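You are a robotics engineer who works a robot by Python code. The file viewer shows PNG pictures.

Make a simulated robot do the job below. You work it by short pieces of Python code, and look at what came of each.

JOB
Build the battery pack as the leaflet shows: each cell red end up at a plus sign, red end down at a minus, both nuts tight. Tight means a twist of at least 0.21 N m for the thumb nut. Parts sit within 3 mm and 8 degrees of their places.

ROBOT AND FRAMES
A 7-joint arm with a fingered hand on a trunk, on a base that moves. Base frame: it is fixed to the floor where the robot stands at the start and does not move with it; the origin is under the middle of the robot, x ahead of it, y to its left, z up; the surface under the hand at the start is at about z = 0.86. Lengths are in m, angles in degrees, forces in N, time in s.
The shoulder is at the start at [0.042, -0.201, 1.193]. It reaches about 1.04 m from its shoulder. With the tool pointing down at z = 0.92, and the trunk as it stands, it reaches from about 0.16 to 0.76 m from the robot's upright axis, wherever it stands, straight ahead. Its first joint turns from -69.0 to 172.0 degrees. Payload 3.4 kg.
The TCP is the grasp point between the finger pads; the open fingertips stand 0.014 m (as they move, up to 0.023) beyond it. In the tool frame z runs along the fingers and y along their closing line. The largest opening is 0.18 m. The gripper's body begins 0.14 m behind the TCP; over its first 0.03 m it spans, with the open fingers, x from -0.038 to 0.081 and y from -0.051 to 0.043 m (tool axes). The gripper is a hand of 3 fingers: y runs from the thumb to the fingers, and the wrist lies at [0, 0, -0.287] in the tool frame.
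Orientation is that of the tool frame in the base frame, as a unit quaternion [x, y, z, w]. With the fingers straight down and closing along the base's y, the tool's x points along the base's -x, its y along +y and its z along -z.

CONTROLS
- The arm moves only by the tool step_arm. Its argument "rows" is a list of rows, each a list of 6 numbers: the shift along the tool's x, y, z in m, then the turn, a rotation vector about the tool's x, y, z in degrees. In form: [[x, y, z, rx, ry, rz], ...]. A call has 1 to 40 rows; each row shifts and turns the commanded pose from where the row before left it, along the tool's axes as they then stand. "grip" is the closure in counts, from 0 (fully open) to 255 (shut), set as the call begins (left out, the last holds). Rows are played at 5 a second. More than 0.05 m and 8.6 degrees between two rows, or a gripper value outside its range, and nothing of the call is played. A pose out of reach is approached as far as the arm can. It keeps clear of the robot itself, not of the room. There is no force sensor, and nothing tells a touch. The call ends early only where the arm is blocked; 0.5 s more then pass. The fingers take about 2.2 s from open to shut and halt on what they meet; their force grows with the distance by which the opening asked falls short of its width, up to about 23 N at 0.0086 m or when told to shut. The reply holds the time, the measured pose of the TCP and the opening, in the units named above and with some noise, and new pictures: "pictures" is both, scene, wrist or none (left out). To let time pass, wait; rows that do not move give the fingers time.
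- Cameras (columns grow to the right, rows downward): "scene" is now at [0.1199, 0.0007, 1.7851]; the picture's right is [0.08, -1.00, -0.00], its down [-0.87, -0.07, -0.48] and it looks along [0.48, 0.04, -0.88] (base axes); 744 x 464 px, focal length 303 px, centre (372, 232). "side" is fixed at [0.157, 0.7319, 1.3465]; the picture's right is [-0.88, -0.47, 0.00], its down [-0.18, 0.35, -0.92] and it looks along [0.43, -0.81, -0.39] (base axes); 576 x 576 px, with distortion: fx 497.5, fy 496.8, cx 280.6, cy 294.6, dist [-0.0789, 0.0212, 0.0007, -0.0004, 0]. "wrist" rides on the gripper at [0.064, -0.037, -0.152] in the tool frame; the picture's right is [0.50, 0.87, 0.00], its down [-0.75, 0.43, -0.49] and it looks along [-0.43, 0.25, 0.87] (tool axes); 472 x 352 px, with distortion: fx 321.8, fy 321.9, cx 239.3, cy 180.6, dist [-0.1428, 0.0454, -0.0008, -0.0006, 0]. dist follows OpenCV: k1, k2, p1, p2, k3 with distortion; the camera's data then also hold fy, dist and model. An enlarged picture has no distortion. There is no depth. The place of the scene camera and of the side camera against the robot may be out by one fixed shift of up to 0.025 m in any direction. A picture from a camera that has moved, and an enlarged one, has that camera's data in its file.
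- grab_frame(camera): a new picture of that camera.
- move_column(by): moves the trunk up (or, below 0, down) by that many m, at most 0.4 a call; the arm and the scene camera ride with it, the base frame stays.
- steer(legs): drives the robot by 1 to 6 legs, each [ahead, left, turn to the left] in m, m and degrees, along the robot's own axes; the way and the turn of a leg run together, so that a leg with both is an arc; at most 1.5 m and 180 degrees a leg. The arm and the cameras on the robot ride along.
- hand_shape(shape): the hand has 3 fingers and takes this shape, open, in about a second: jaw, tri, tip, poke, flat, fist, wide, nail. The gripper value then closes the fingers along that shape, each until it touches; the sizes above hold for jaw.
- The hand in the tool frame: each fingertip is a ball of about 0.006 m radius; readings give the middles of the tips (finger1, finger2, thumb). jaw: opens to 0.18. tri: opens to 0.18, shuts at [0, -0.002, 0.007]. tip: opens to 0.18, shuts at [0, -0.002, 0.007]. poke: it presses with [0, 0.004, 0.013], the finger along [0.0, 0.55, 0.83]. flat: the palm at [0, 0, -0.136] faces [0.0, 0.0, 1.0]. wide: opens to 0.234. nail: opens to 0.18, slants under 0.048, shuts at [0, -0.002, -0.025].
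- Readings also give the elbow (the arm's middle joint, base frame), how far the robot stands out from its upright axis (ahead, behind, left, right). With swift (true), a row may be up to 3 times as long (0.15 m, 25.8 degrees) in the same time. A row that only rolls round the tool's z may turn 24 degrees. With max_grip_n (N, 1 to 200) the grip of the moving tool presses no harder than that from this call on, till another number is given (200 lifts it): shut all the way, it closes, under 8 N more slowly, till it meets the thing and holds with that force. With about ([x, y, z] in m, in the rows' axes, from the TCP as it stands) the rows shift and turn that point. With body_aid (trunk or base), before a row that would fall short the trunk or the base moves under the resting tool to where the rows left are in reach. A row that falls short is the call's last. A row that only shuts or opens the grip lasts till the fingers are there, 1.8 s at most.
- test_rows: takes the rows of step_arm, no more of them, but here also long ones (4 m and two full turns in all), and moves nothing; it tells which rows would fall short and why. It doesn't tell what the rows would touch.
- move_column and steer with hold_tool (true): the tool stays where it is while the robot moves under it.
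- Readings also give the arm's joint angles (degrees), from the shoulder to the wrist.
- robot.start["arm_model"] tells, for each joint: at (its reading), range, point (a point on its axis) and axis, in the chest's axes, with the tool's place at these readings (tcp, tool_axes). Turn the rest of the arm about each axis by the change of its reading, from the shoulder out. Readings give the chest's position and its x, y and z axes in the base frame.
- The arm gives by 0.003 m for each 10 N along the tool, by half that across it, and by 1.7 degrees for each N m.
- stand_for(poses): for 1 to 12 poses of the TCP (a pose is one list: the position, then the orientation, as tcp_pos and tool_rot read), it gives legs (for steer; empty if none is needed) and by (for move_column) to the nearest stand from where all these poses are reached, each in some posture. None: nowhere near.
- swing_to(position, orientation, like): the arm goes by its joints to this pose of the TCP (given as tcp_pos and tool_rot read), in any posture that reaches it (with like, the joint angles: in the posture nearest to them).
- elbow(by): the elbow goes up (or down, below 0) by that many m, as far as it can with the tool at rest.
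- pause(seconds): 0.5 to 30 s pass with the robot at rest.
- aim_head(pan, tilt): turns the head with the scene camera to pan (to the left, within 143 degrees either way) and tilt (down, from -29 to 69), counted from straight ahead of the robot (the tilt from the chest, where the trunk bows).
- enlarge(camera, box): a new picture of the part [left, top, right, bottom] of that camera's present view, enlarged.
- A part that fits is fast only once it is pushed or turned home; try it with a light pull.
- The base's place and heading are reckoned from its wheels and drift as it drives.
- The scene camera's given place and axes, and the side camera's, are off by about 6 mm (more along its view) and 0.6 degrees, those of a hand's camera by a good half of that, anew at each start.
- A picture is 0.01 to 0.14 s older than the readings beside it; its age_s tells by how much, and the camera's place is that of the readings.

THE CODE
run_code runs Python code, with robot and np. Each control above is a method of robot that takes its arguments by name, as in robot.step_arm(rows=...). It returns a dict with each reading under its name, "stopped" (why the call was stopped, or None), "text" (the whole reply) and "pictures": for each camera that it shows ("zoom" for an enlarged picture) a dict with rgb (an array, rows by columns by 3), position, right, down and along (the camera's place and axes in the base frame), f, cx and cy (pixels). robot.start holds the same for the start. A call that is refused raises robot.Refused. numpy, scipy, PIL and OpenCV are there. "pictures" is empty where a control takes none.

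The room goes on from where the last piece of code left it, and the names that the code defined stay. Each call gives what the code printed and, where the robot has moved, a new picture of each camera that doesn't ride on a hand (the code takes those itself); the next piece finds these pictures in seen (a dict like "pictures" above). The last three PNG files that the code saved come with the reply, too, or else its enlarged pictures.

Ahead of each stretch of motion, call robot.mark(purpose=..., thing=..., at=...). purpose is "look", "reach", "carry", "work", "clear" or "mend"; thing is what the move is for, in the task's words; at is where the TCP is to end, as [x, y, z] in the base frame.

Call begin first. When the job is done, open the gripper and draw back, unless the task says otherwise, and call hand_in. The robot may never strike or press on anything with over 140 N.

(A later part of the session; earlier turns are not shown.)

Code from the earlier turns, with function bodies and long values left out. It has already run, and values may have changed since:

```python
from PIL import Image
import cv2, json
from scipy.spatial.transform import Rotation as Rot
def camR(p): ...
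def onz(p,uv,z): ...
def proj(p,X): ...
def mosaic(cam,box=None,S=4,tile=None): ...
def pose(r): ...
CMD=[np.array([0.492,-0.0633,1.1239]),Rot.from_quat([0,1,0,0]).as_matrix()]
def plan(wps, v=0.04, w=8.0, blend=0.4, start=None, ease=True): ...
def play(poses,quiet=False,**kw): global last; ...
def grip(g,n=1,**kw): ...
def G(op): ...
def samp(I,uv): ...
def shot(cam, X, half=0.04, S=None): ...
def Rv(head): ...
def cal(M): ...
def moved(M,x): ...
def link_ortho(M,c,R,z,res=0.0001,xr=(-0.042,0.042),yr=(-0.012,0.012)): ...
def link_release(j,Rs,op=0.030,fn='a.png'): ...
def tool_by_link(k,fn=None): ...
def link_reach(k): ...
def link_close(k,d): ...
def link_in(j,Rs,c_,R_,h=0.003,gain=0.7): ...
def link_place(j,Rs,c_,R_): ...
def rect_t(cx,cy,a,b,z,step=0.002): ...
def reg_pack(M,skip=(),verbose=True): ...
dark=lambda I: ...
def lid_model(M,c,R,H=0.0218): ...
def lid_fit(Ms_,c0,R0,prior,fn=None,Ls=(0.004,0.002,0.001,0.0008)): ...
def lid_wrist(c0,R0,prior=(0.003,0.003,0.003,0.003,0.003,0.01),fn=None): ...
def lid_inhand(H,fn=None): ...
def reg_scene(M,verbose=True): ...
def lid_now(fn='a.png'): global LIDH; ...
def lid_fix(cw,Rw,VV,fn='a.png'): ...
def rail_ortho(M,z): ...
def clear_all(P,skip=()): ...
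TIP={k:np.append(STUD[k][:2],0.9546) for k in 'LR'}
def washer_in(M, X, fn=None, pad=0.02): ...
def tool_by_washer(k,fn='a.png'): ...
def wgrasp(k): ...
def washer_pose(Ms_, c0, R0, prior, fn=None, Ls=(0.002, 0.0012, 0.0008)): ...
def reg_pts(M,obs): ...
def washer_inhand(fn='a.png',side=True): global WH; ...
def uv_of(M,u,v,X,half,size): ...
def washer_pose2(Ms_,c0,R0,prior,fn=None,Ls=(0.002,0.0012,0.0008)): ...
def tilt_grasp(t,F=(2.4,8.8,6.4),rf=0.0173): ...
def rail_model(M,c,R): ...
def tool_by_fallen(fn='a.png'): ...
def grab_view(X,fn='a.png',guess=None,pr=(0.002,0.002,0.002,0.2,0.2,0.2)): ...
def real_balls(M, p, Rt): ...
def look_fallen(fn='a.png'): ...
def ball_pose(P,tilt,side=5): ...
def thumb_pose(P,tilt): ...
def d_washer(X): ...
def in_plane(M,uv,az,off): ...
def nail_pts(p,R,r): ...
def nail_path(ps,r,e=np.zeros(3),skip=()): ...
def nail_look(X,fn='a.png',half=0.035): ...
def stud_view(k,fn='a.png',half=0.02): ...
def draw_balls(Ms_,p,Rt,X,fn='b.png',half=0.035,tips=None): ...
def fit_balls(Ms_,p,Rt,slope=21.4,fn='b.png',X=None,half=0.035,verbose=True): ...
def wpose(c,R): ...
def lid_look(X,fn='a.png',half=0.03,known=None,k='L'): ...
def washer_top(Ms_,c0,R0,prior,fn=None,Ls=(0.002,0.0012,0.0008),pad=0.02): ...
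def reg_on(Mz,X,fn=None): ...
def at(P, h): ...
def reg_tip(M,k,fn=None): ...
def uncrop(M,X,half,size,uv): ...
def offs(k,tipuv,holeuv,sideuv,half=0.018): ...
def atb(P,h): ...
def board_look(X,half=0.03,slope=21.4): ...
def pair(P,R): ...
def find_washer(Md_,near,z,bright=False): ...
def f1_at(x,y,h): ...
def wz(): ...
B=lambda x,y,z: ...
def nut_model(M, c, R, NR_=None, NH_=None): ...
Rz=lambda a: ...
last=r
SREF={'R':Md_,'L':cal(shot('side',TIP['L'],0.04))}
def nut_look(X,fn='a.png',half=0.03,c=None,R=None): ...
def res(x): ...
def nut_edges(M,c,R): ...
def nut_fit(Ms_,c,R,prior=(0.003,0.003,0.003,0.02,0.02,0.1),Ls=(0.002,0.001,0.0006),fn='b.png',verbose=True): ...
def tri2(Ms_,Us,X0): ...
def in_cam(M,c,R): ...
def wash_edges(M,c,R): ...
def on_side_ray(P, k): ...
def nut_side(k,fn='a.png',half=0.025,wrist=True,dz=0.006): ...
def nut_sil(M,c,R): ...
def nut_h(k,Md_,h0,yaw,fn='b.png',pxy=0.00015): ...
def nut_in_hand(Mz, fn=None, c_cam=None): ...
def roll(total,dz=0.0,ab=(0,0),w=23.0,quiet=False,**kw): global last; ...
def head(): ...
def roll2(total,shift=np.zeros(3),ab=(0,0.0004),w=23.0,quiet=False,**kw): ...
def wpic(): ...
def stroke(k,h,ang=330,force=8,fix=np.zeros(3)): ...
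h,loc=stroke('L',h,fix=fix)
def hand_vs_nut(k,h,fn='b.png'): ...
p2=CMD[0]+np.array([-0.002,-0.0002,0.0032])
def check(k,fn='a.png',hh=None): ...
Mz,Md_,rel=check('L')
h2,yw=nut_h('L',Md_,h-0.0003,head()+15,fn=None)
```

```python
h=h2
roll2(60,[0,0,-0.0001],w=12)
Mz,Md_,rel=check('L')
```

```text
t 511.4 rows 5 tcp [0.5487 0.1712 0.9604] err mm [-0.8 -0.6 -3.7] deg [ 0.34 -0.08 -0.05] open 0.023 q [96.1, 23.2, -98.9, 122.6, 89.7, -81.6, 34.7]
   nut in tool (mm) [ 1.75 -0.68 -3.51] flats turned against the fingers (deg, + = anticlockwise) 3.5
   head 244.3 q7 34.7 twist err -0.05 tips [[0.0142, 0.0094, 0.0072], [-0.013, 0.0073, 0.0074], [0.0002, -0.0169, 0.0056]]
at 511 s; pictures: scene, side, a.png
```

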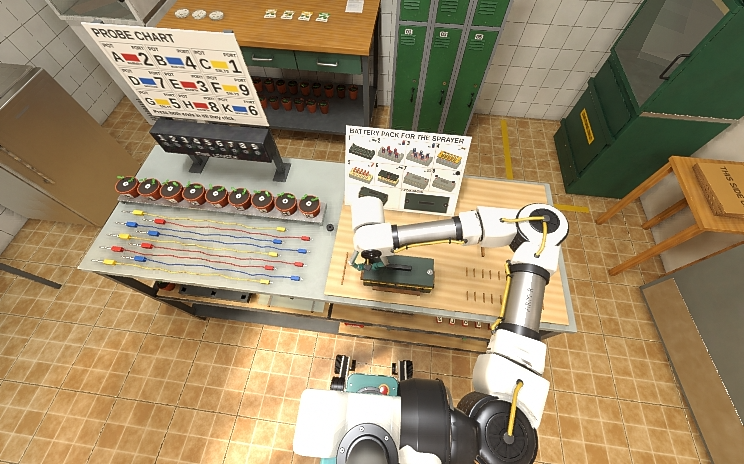

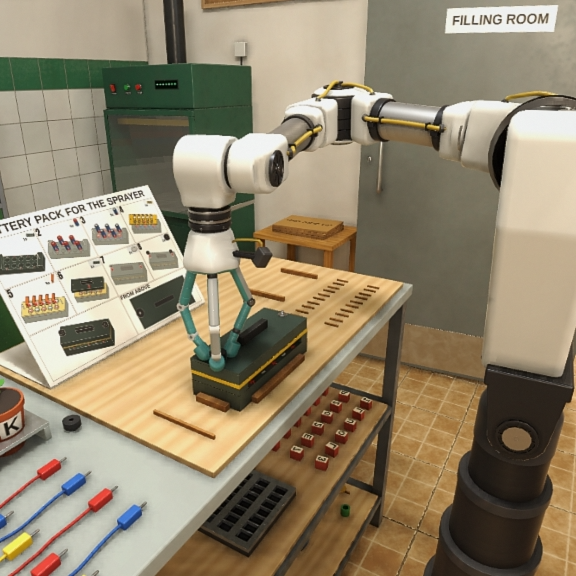

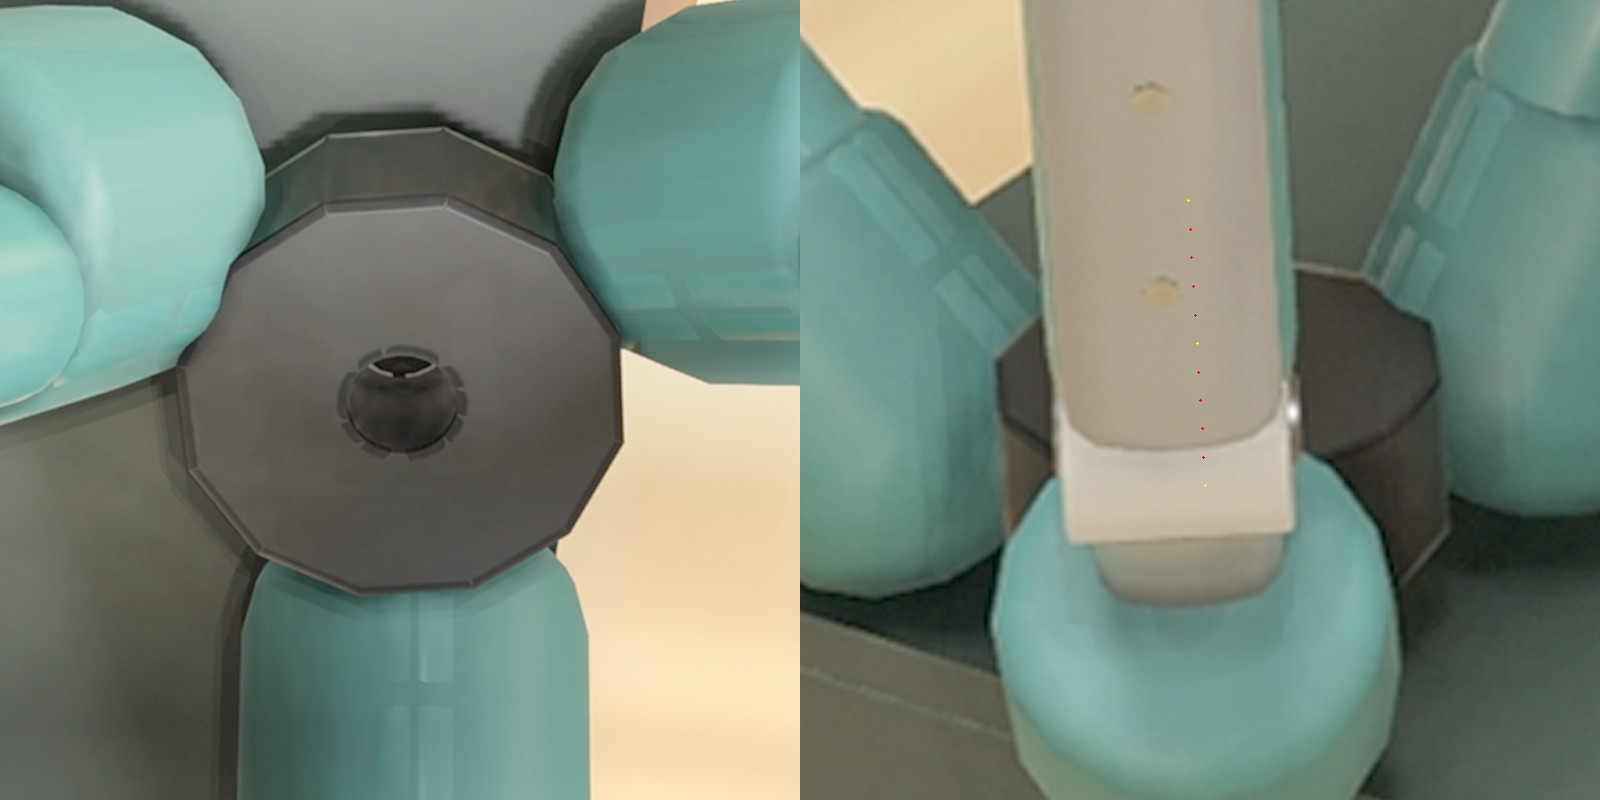

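```python
ab=np.array([0.00125,-0.00043,0]); R0=Rv(64.28); A0=p2+R0@ab; A1=CMD[0]+CMD[1]@ab; sh=A0-A1; sh[2]=-0.0001; print(sh*1000)
roll2(60,sh,ab=ab[:2],w=12)
Mz,Md_,rel=check('L'); h2,yw=nut_h('L',Md_,h-0.0003,head()+15,fn=None,pxy=0.0005)
```

```text
[ 2.9727  0.4107 -0.1   ]
t 513.5 rows 5 tcp [0.548  0.17   0.9606] err mm [-3.7 -1.1 -3.4] deg [0.55 0.43 0.66] open 0.0229 q [94.8, 23.2, -98.4, 121.7, 89.5, -82.0, 93.1]
   nut in tool (mm) [ 2.84 -2.41 -3.44] flats turned against the fingers (deg, + = anticlockwise) 7.8
   head 184.3 q7 93.1 twist err 0.66 tips [[0.0144, 0.0068, 0.0071], [-0.0119, 0.0066, 0.006], [-0.0007, -0.0182, 0.0066]]
   nut top - tip [-0.64 -0.5   8.14] tilt, yaw mod 30 [-0.3 -0.2] 22.3
at 514 s; pictures: scene, side, a.png
```

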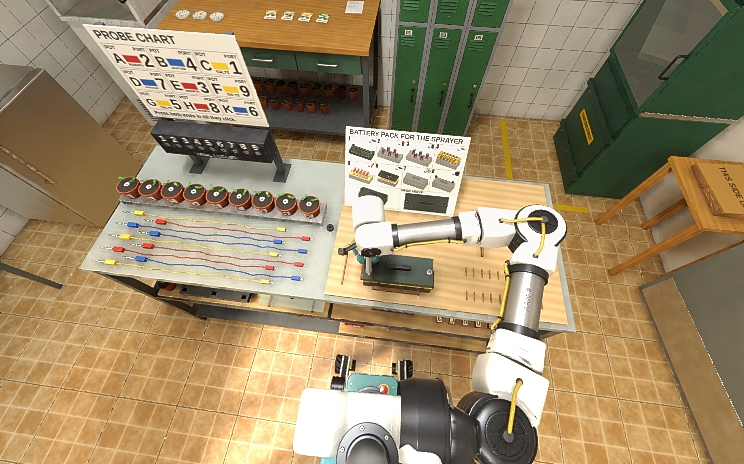

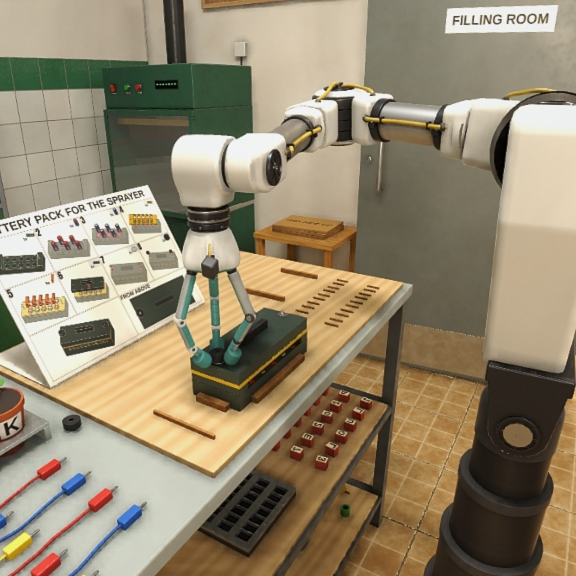

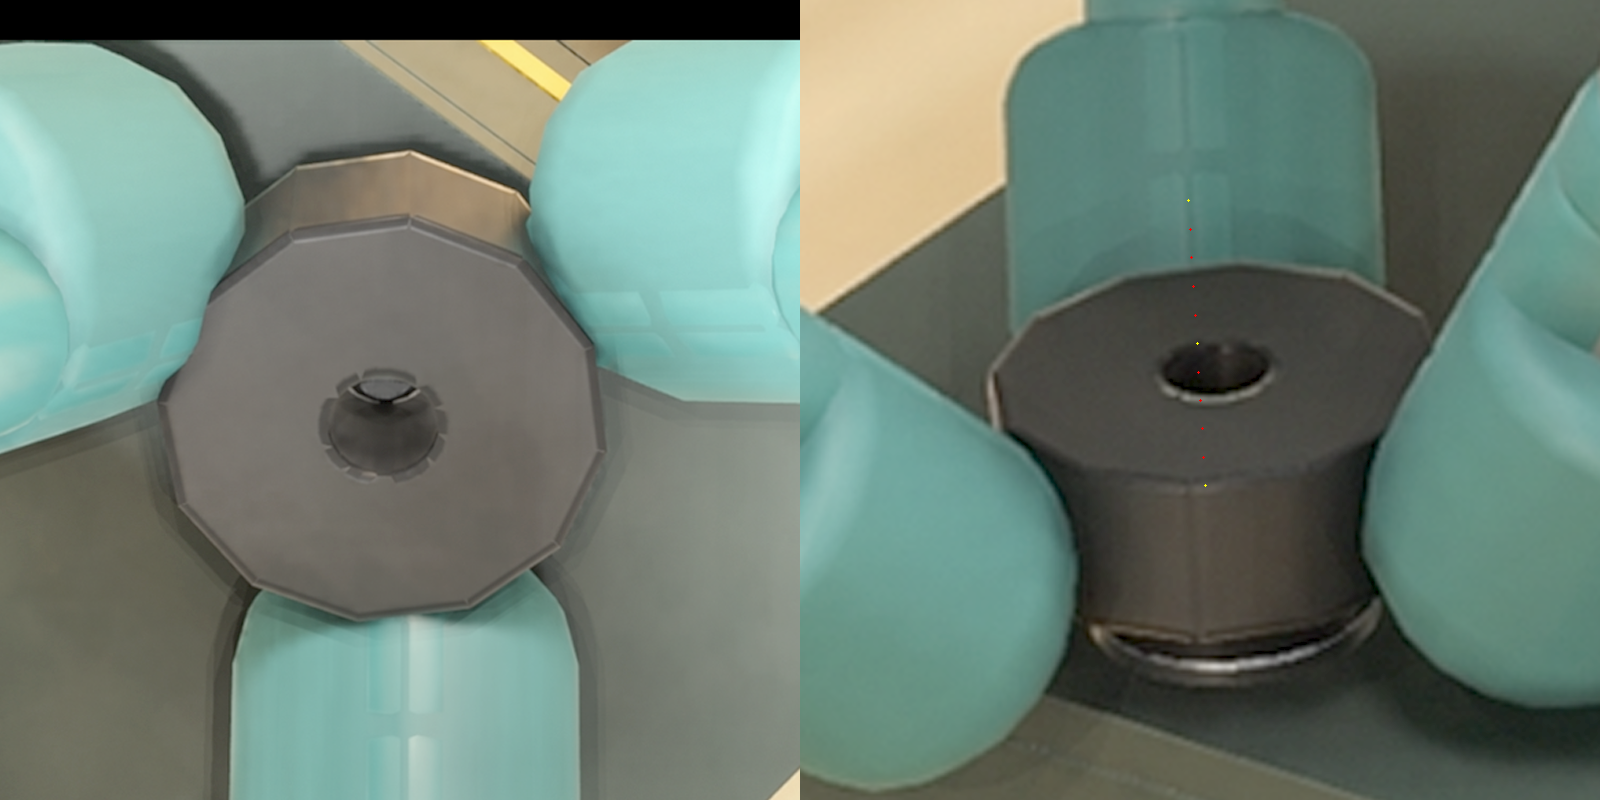

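```python
def pack_check(fn='b.png'):
    out=[]
    Md=cal(shot('side',TIP['R'],0.04)); 
    print('right stud moved (mm)',np.round((reg_tip(SREF['R'],'R')-reg_tip(Md,'R'))*1000,2))
    M=cal(shot('side',np.array([0.545,0.09,0.9]),0.15)); Image.fromarray(M['rgb']).resize((1152,1152),Image.BICUBIC).save(fn); return M
PK1=pack_check()
def ringpat(Mz,loc):
    o,Rc=Mz['tool_in_cam']; p=Mz['position']+camR(Mz)@o; Rt=camR(Mz)@Rc; th=np.radians(np.arange(0,360,0.5)); rr=np.linspace(0.0028,0.0046,60)
    P=p+(loc+np.stack([np.outer(rr,np.cos(th)),np.outer(rr,np.sin(th)),0*np.outer(rr,th)],-1))@Rt.T
    U=proj(Mz,P.reshape(-1,3)).reshape(60,-1,2); return samp(Mz['rgb'],U)
```

```text
sil ['side'] [36] med 0.14 sd [0.14 0.19 0.05] [0.29 0.29 0.29]
   sil ['side'] [36] med 0.16 sd [0.14 0.19 0.05] [0.29 0.29 0.29]
right stud moved (mm) [-0.19 -0.17 -0.  ]
at 514 s; pictures: b.png
```

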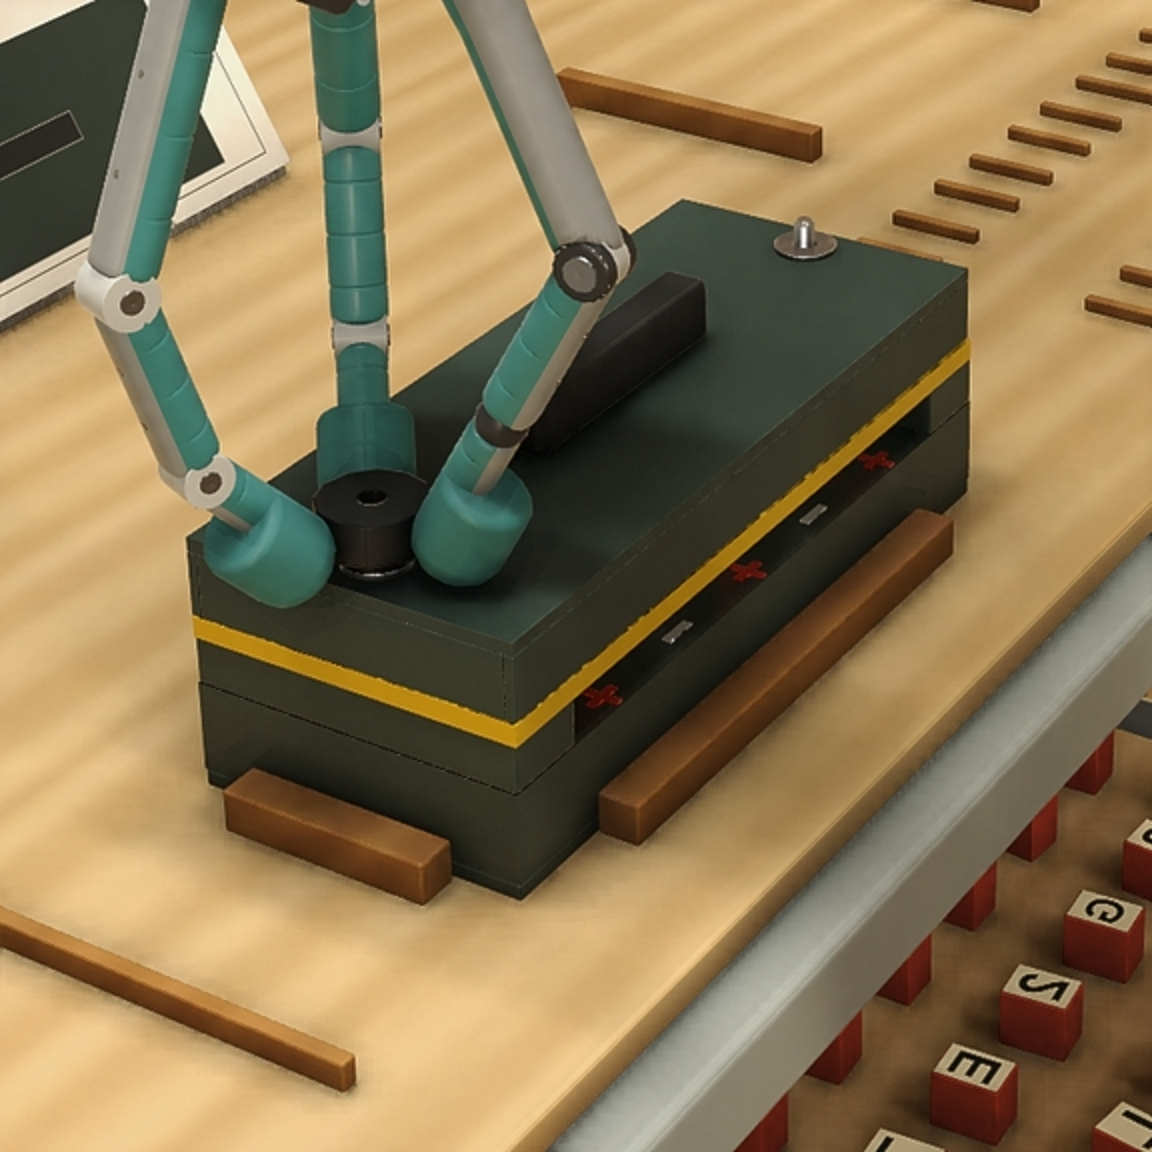

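```python
h=h2; Mz_a=Mz; loc_a,_=nut_in_hand(Mz)
roll2(15,ab=(0.002,-0.0012),w=5)
Mz,Md_,rel=check('L'); h2,yw=nut_h('L',Md_,h,22.3,fn=None,pxy=0.0005)
```

```text
nut in tool (mm) [ 2.84 -2.41 -3.44] flats turned against the fingers (deg, + = anticlockwise) 7.8
t 514.6 rows 3 tcp [0.5477 0.1699 0.9607] err mm [-3.4 -0.9 -3.3] deg [0.28 0.38 0.33] open 0.0228 q [94.5, 23.2, -98.1, 121.8, 89.4, -82.5, 108.7]
   nut in tool (mm) [ 2.52 -2.48 -3.45] flats turned against the fingers (deg, + = anticlockwise) 7.3
   head 169.3 q7 108.7 twist err 0.33 tips [[0.0144, 0.0068, 0.0071], [-0.0133, 0.007, 0.005], [-0.0007, -0.0182, 0.0066]]
   nut top - tip [-0.78 -0.6   8.15] tilt, yaw mod 30 [0.2 0.2] 27.4
at 515 s; pictures: scene, side, a.png
```

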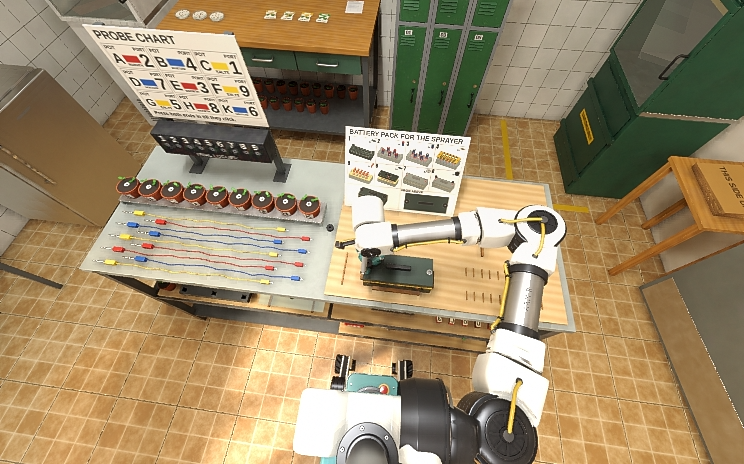

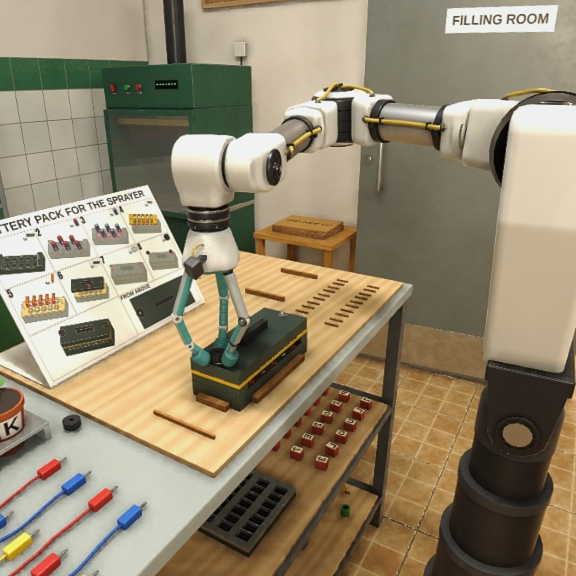

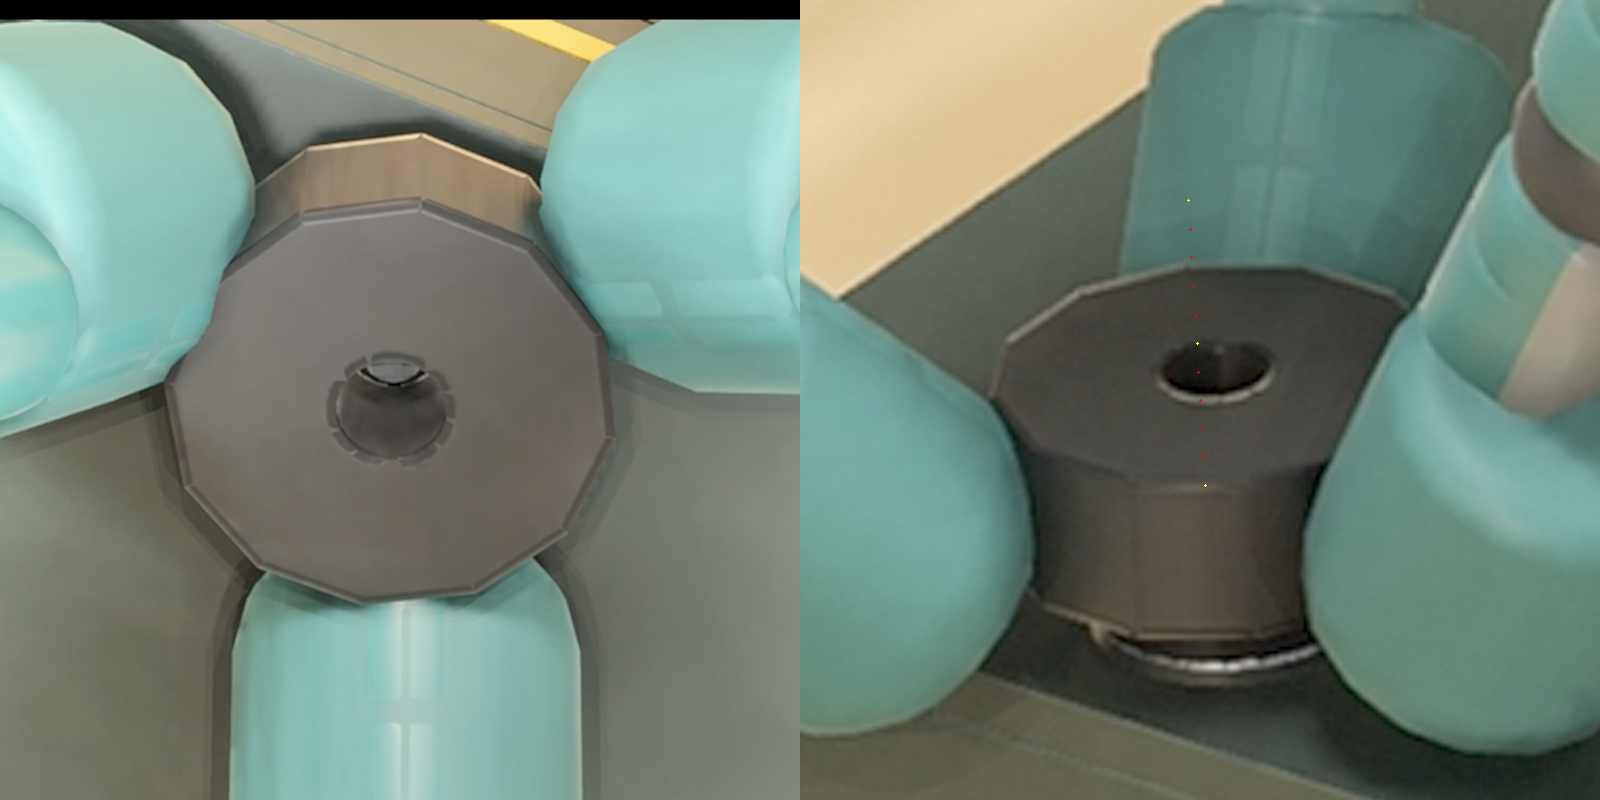

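```python
roll2(57,[0,0,-0.0001],ab=(0.002,-0.0012),w=12)
Mz,Md_,rel=check('L')
```

```text
t 516.1 rows 5 tcp [0.5462 0.1691 0.9613] err mm [-2.7 -2.  -2.6] deg [0.52 0.34 0.67] open 0.0222 q [94.5, 23.4, -98.3, 122.2, 89.1, -82.1, 165.7]
   nut in tool (mm) [ 3.64 -2.66 -3.46] flats turned against the fingers (deg, + = anticlockwise) -11.2
   head 112.3 q7 165.7 twist err 0.67 tips [[0.0176, 0.0049, 0.0076], [-0.0111, 0.0074, 0.0054], [-0.0007, -0.0182, 0.0066]]
at 516 s; pictures: scene, side, a.png
```

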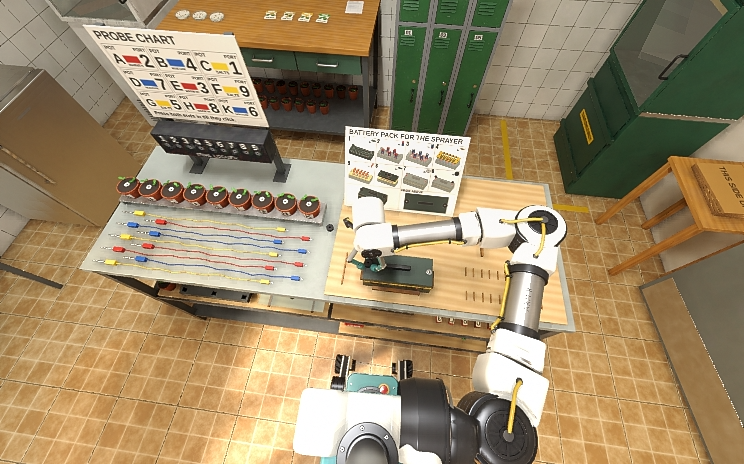

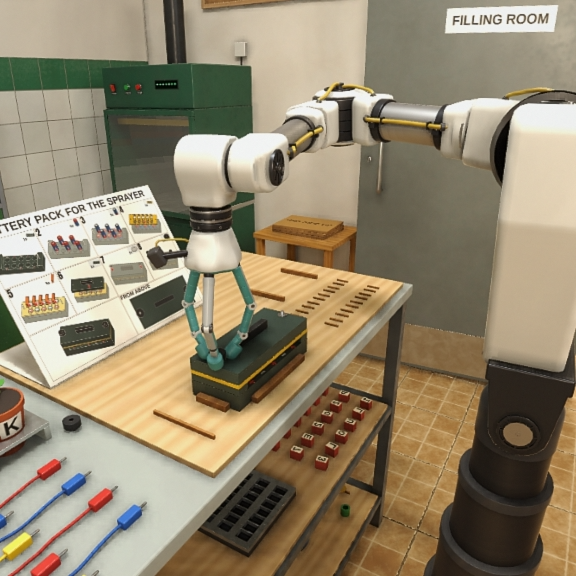

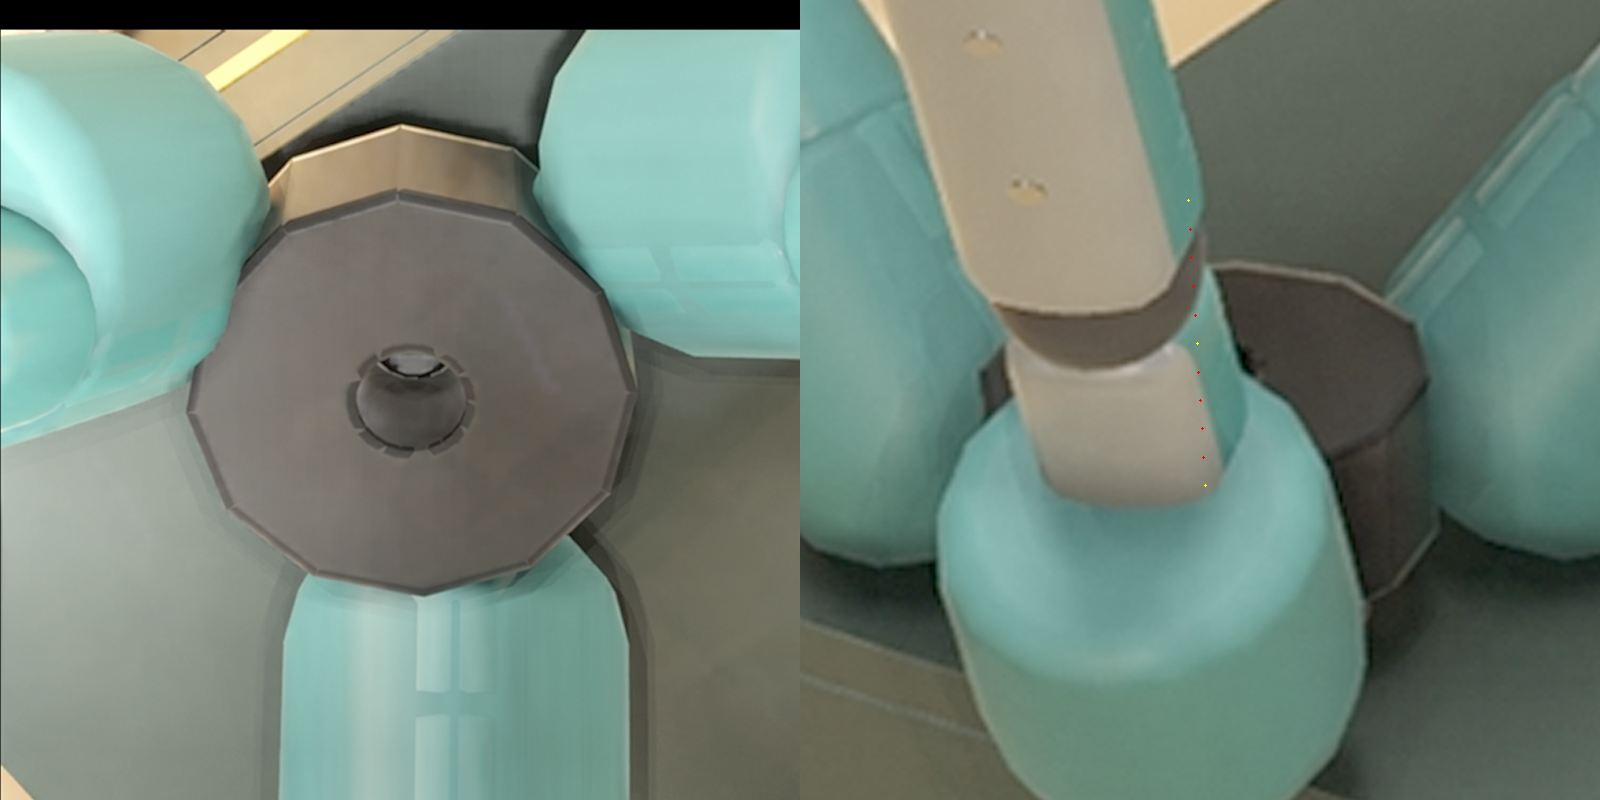

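```python
def wide(): return cal(mosaic('wrist',[60,20,420,330],2))
def cam_turn(Ma,Mb):
    # turn of the hand camera about the vertical between two pictures, from the background
    ga,gb=[cv2.cvtColor(M['rgb'],cv2.COLOR_RGB2GRAY) for M in (Ma,Mb)]
    I=Ma['rgb'].astype(float); teal=cv2.dilate((((I[...,1]+I[...,2])/2-I[...,0])>18).astype(np.uint8),np.ones((41,41)))
    pts=cv2.goodFeaturesToTrack(ga,400,0.01,10,mask=((teal==0)&(cv2.erode((ga>3).astype(np.uint8),np.ones((25,25)))>0)).astype(np.uint8))
    q,st,er=cv2.calcOpticalFlowPyrLK(ga,gb,pts,None,winSize=(21,21),maxLevel=3); ok=st.ravel()==1
    Pa=np.array([onz(Ma,u,0.89) for u in pts[ok,0]])[:,:2]; Pb=np.array([onz(Ma,u,0.89) for u in q[ok,0]])[:,:2]
    m=np.linalg.norm(Pa-CMD[0][:2],axis=1)<0.25
    T,inl=cv2.estimateAffinePartial2D((Pa[m]-CMD[0][:2]).astype(np.float32)*1000,(Pb[m]-CMD[0][:2]).astype(np.float32)*1000,ransacReprojThreshold=0.4)
    return -np.degrees(np.arctan2(T[1,0],T[0,0])),-T[:,2],int(inl.sum()),int(m.sum())
Wa=wide(); qa=last['joint angles']
grip(G(0.039),1)
Wb=wide(); Mz,Md_,rel=check('L'); print(cam_turn(Wa,Wb)); Image.fromarray(np.hstack([Wa['rgb'],Wb['rgb']])).save('b.png')
```

```text
t 518.2 rows 1 tcp [0.5462 0.1701 0.9624] err mm [-2.7 -1.  -1.5] deg [0.52 0.34 0.31] open 0.0396 q [94.6, 23.4, -98.3, 122.1, 89.2, -82.1, 165.9]
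   nut in tool (mm) [ 3.1  -2.06 -3.47] flats turned against the fingers (deg, + = anticlockwise) -10.0
   head 112.3 q7 165.9 twist err 0.31 tips [[0.0215, 0.0131, 0.0067], [-0.0228, 0.0126, 0.0069], [-0.0001, -0.0266, 0.0064]]
(np.float64(-0.23370631865740654), array([0.135 , 0.4354]), 74, 251)
at 518 s; pictures: scene, side, a.png, b.png
```

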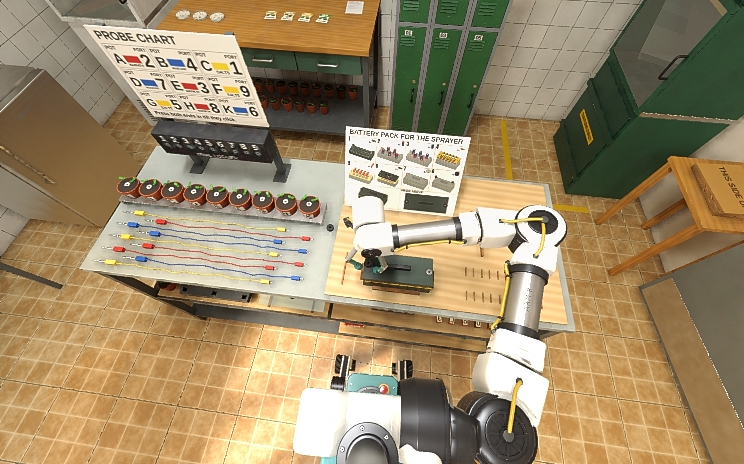

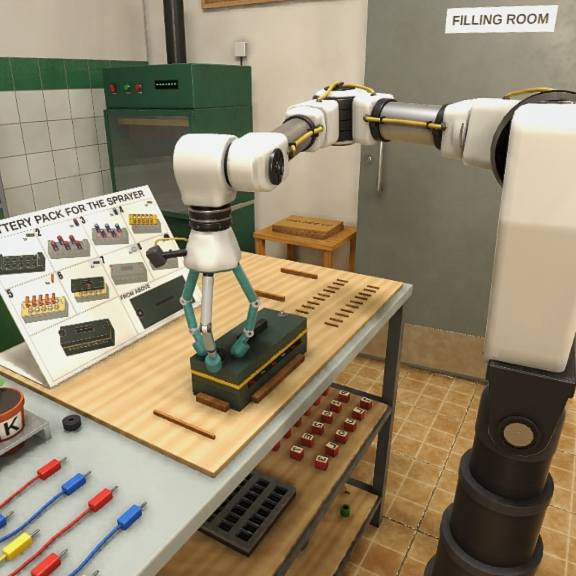

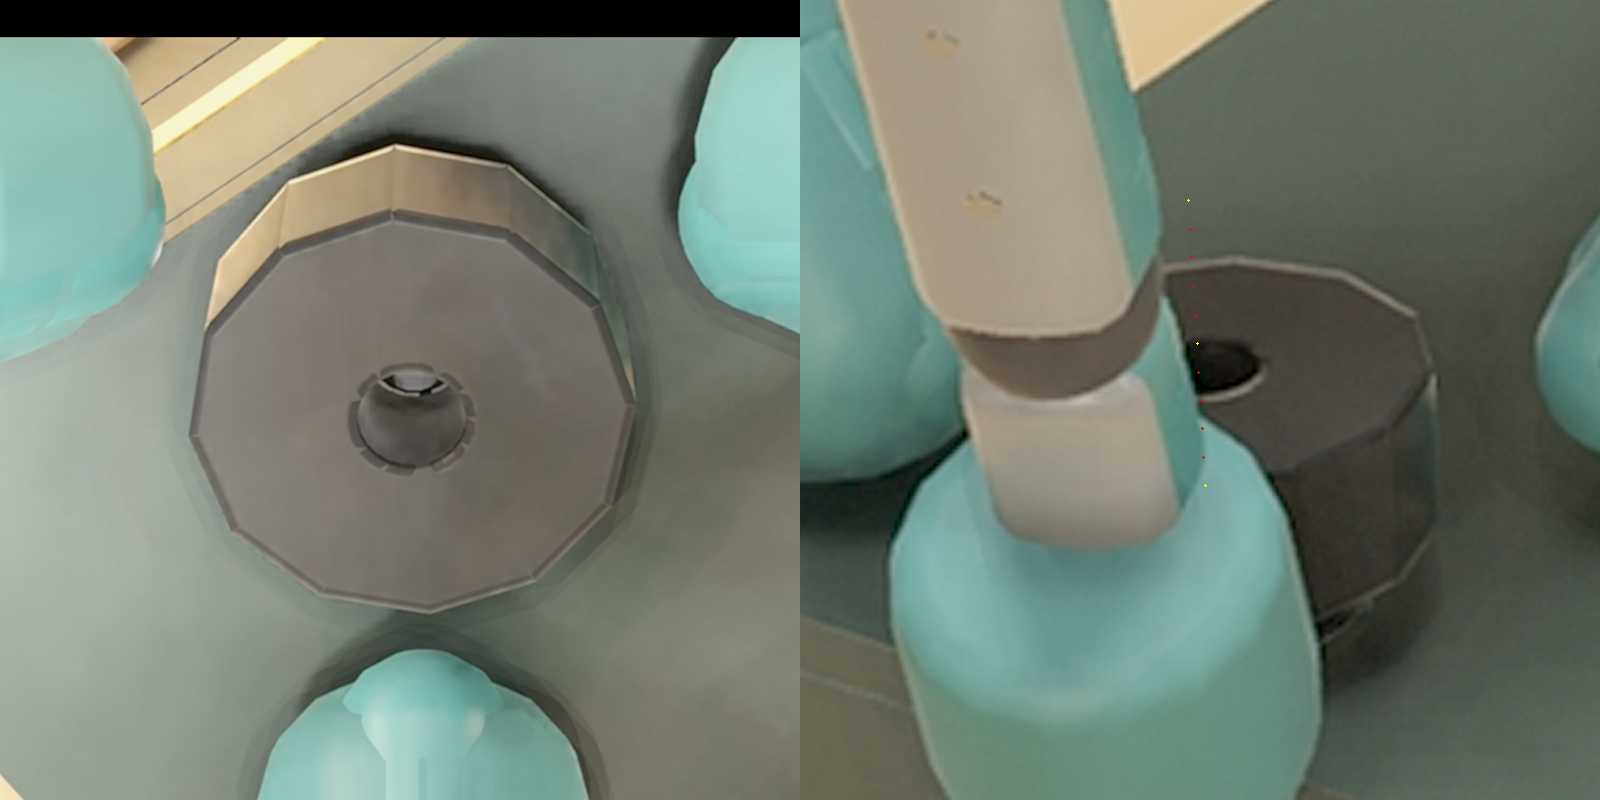

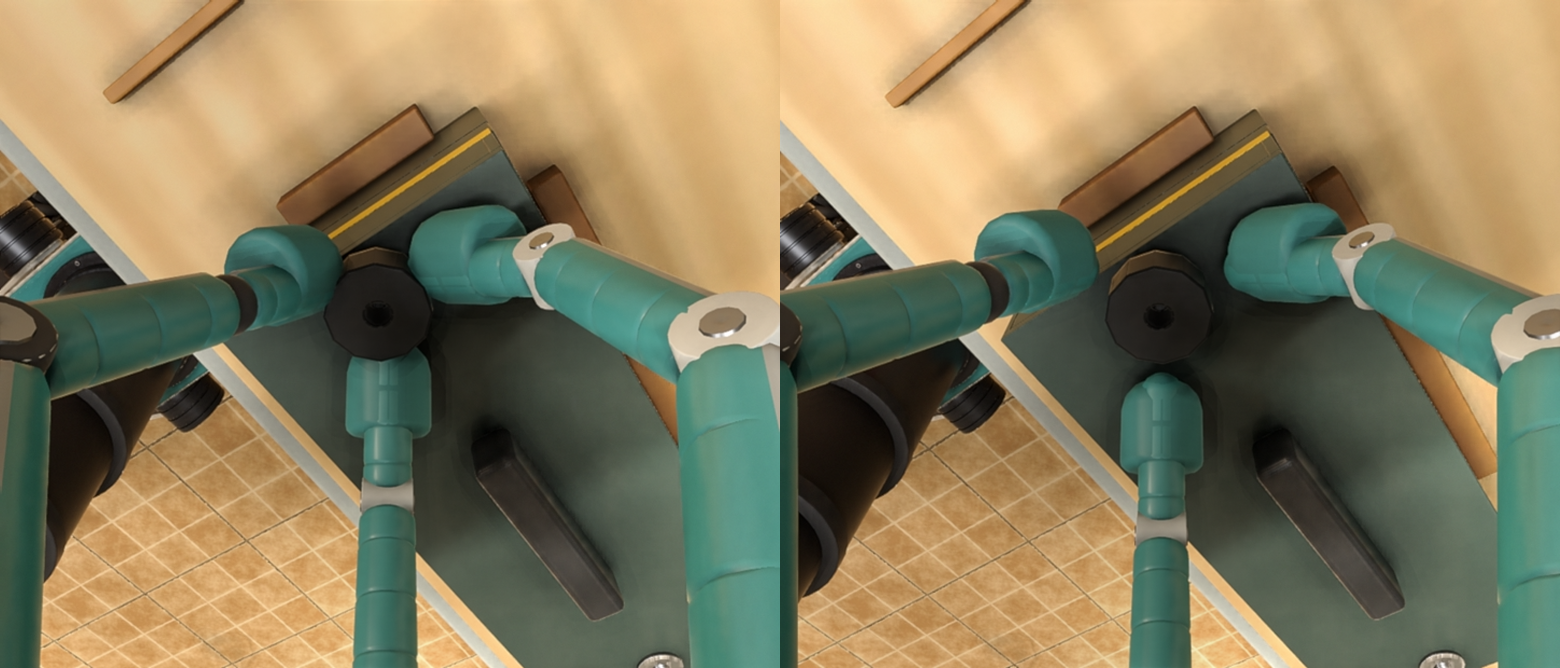

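```python
sh=CMD[1]@np.array([0.0009,-0.0005,0.001])
robot.mark(purpose='work',thing='thumb nut',at=(CMD[0]+sh).tolist())
roll2(-200,sh,ab=(0,0))
Mz,Md_=nut_side('L'); h,yw=nut_h('L',Md_,0.008,head()+15,fn=None,pxy=0.0006)
TIP0={k:v.copy() for k,v in TIP.items()}
dd=hand_vs_nut('L',h)
```

```text
t 520.6 rows 10 tcp [0.5463 0.1695 0.9607] err mm [-3.3 -2.4 -2.2] deg [0.34 0.38 0.38] open 0.0396 q [94.6, 23.2, -98.7, 122.0, 89.0, -81.9, -34.2]
   nut top - tip [-0.56 -0.42  8.25] tilt, yaw mod 30 [-0.1  0.4] 26.8
   nut in tool (mm) [-0.62  0.4  -3.52] flats turned against the fingers (deg, + = anticlockwise) -0.6
   balls n [[25, 19], [26, 15], [25, 1]] common shift [-1.  -1.1  0.4] each [[-0.7, -2.0, -0.3], [-1.2, -0.6, 1.1], [-1.3, -0.8, 0.5]]
   wrist shift [0.2 1.  0. ] balls - nut top [-1.3 -2.1 -6.2] [-7.  -5.8 -5.9] tool(cam) - nut top [-0.4 -1.3 -2.3] CMD - nut top [-0.8 -1.1  0. ] reading - nut top [-4.  -3.5 -2.2]
at 521 s; pictures: scene, side, a.png, b.png
```

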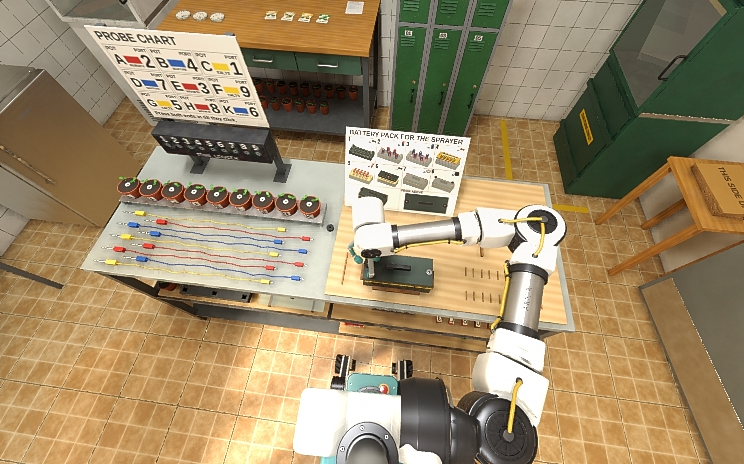

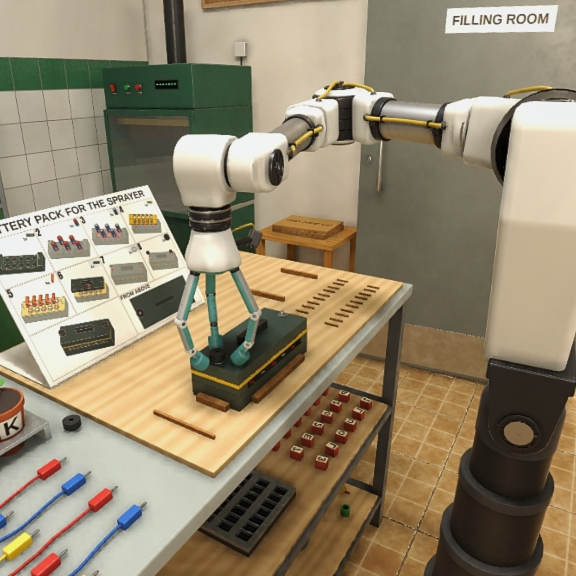

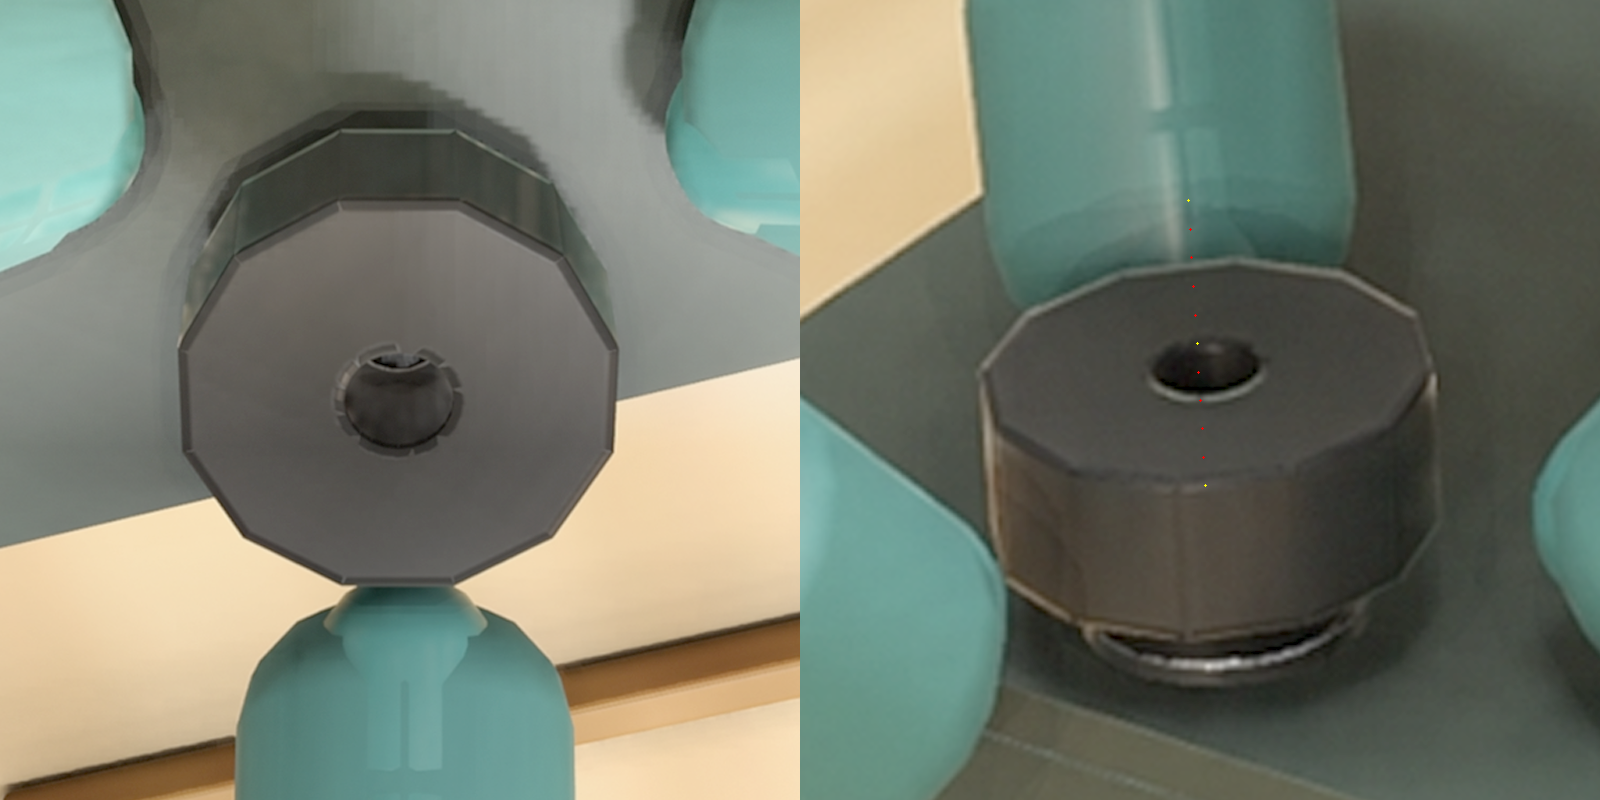

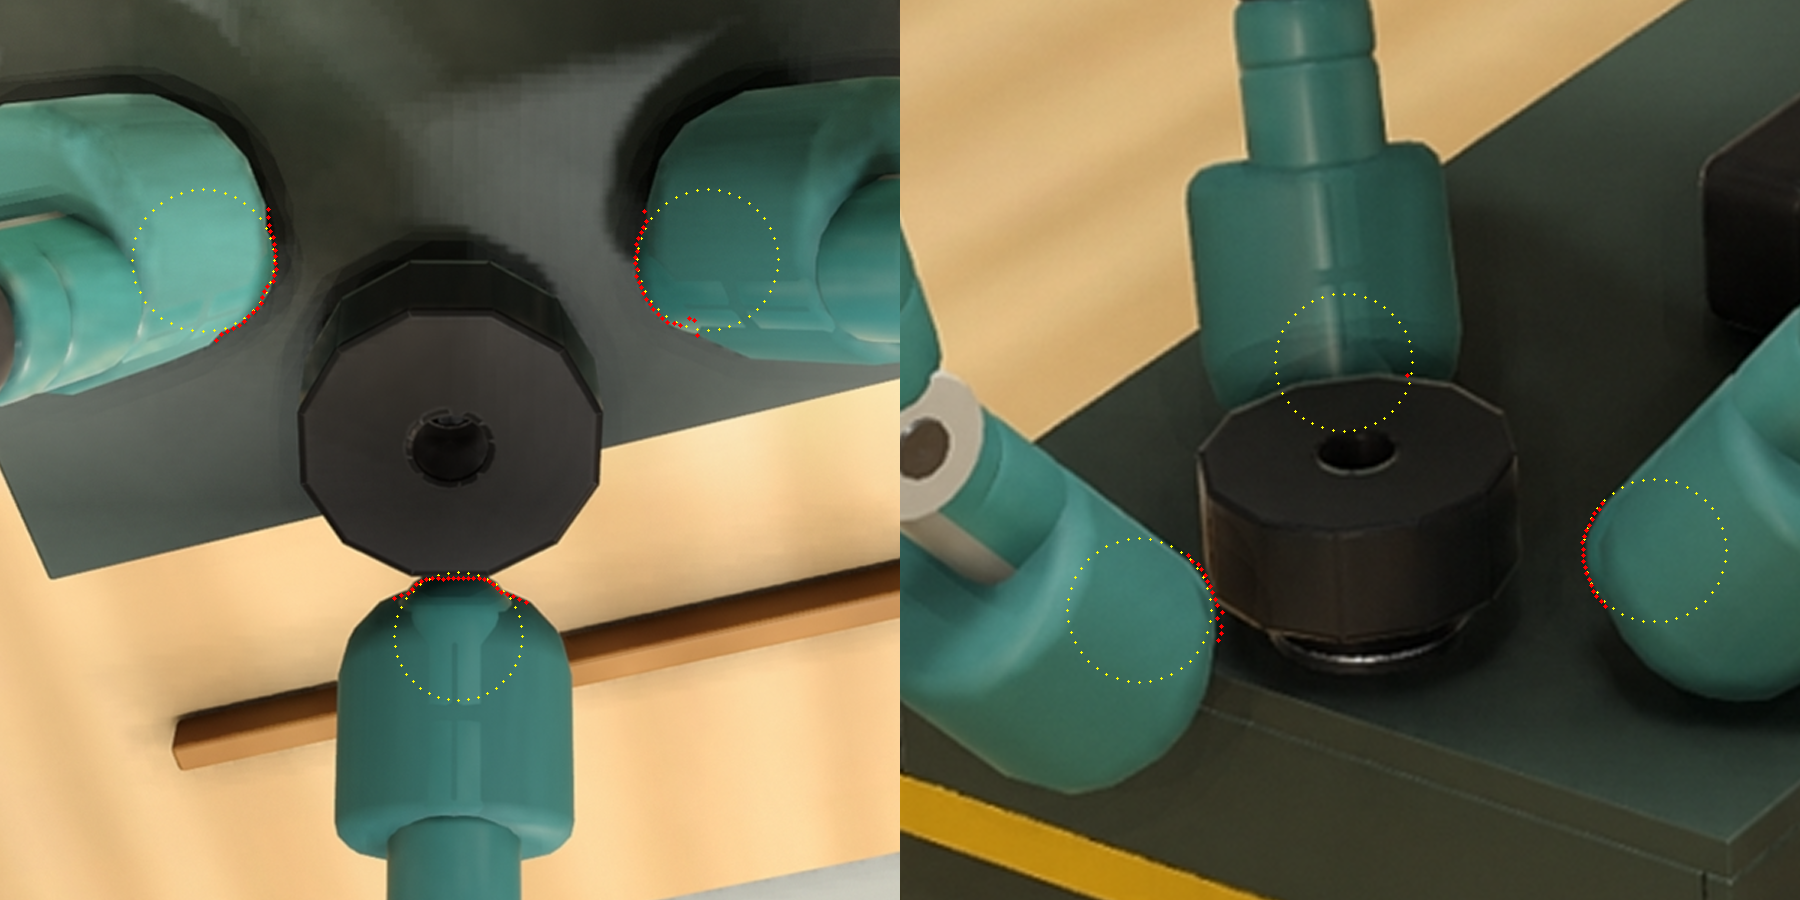

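```python
p2=CMD[0]+np.array([0.0006,0.0015,0]); play([(p2,CMD[1])],quiet=True); grip(255,1,max_grip_n=200)
Mz,Md_,rel=check('L','b.png'); loc,_=nut_in_hand(Mz)
roll2(25,ab=(0.0,0.0),w=6)
Mz,Md_,rel=check('L')
```

```text
t 522.5 rows 1 tcp [0.5474 0.1727 0.9609] err mm [-2.8 -0.7 -2. ] deg [0.24 0.34 0.38] open 0.0226 q [94.5, 22.8, -98.6, 121.5, 89.1, -81.9, -34.1]
   nut in tool (mm) [ 3.02 -0.89 -3.53] flats turned against the fingers (deg, + = anticlockwise) -3.1
   head 312.3 q7 -34.1 twist err 0.38 tips [[0.0167, 0.0088, 0.0073], [-0.0141, 0.0081, 0.0077], [0.0008, -0.0188, 0.0074]]
   nut in tool (mm) [ 3.02 -0.89 -3.53] flats turned against the fingers (deg, + = anticlockwise) -3.1
t 524.1 rows 5 tcp [0.5486 0.1736 0.9598] err mm [-1.6  0.2 -3.1] deg [0.32 0.17 0.91] open 0.0226 q [94.0, 23.0, -98.9, 121.6, 88.2, -81.7, -9.7]
   nut in tool (mm) [ 4.24 -0.36 -3.52] flats turned against the fingers (deg, + = anticlockwise) -6.8
   head 287.3 q7 -9.7 twist err 0.91 tips [[0.0178, 0.006, 0.0069], [-0.0072, 0.0118, 0.0056], [-0.0003, -0.0161, 0.0062]]
at 524 s; pictures: scene, side, b.png, a.png
```

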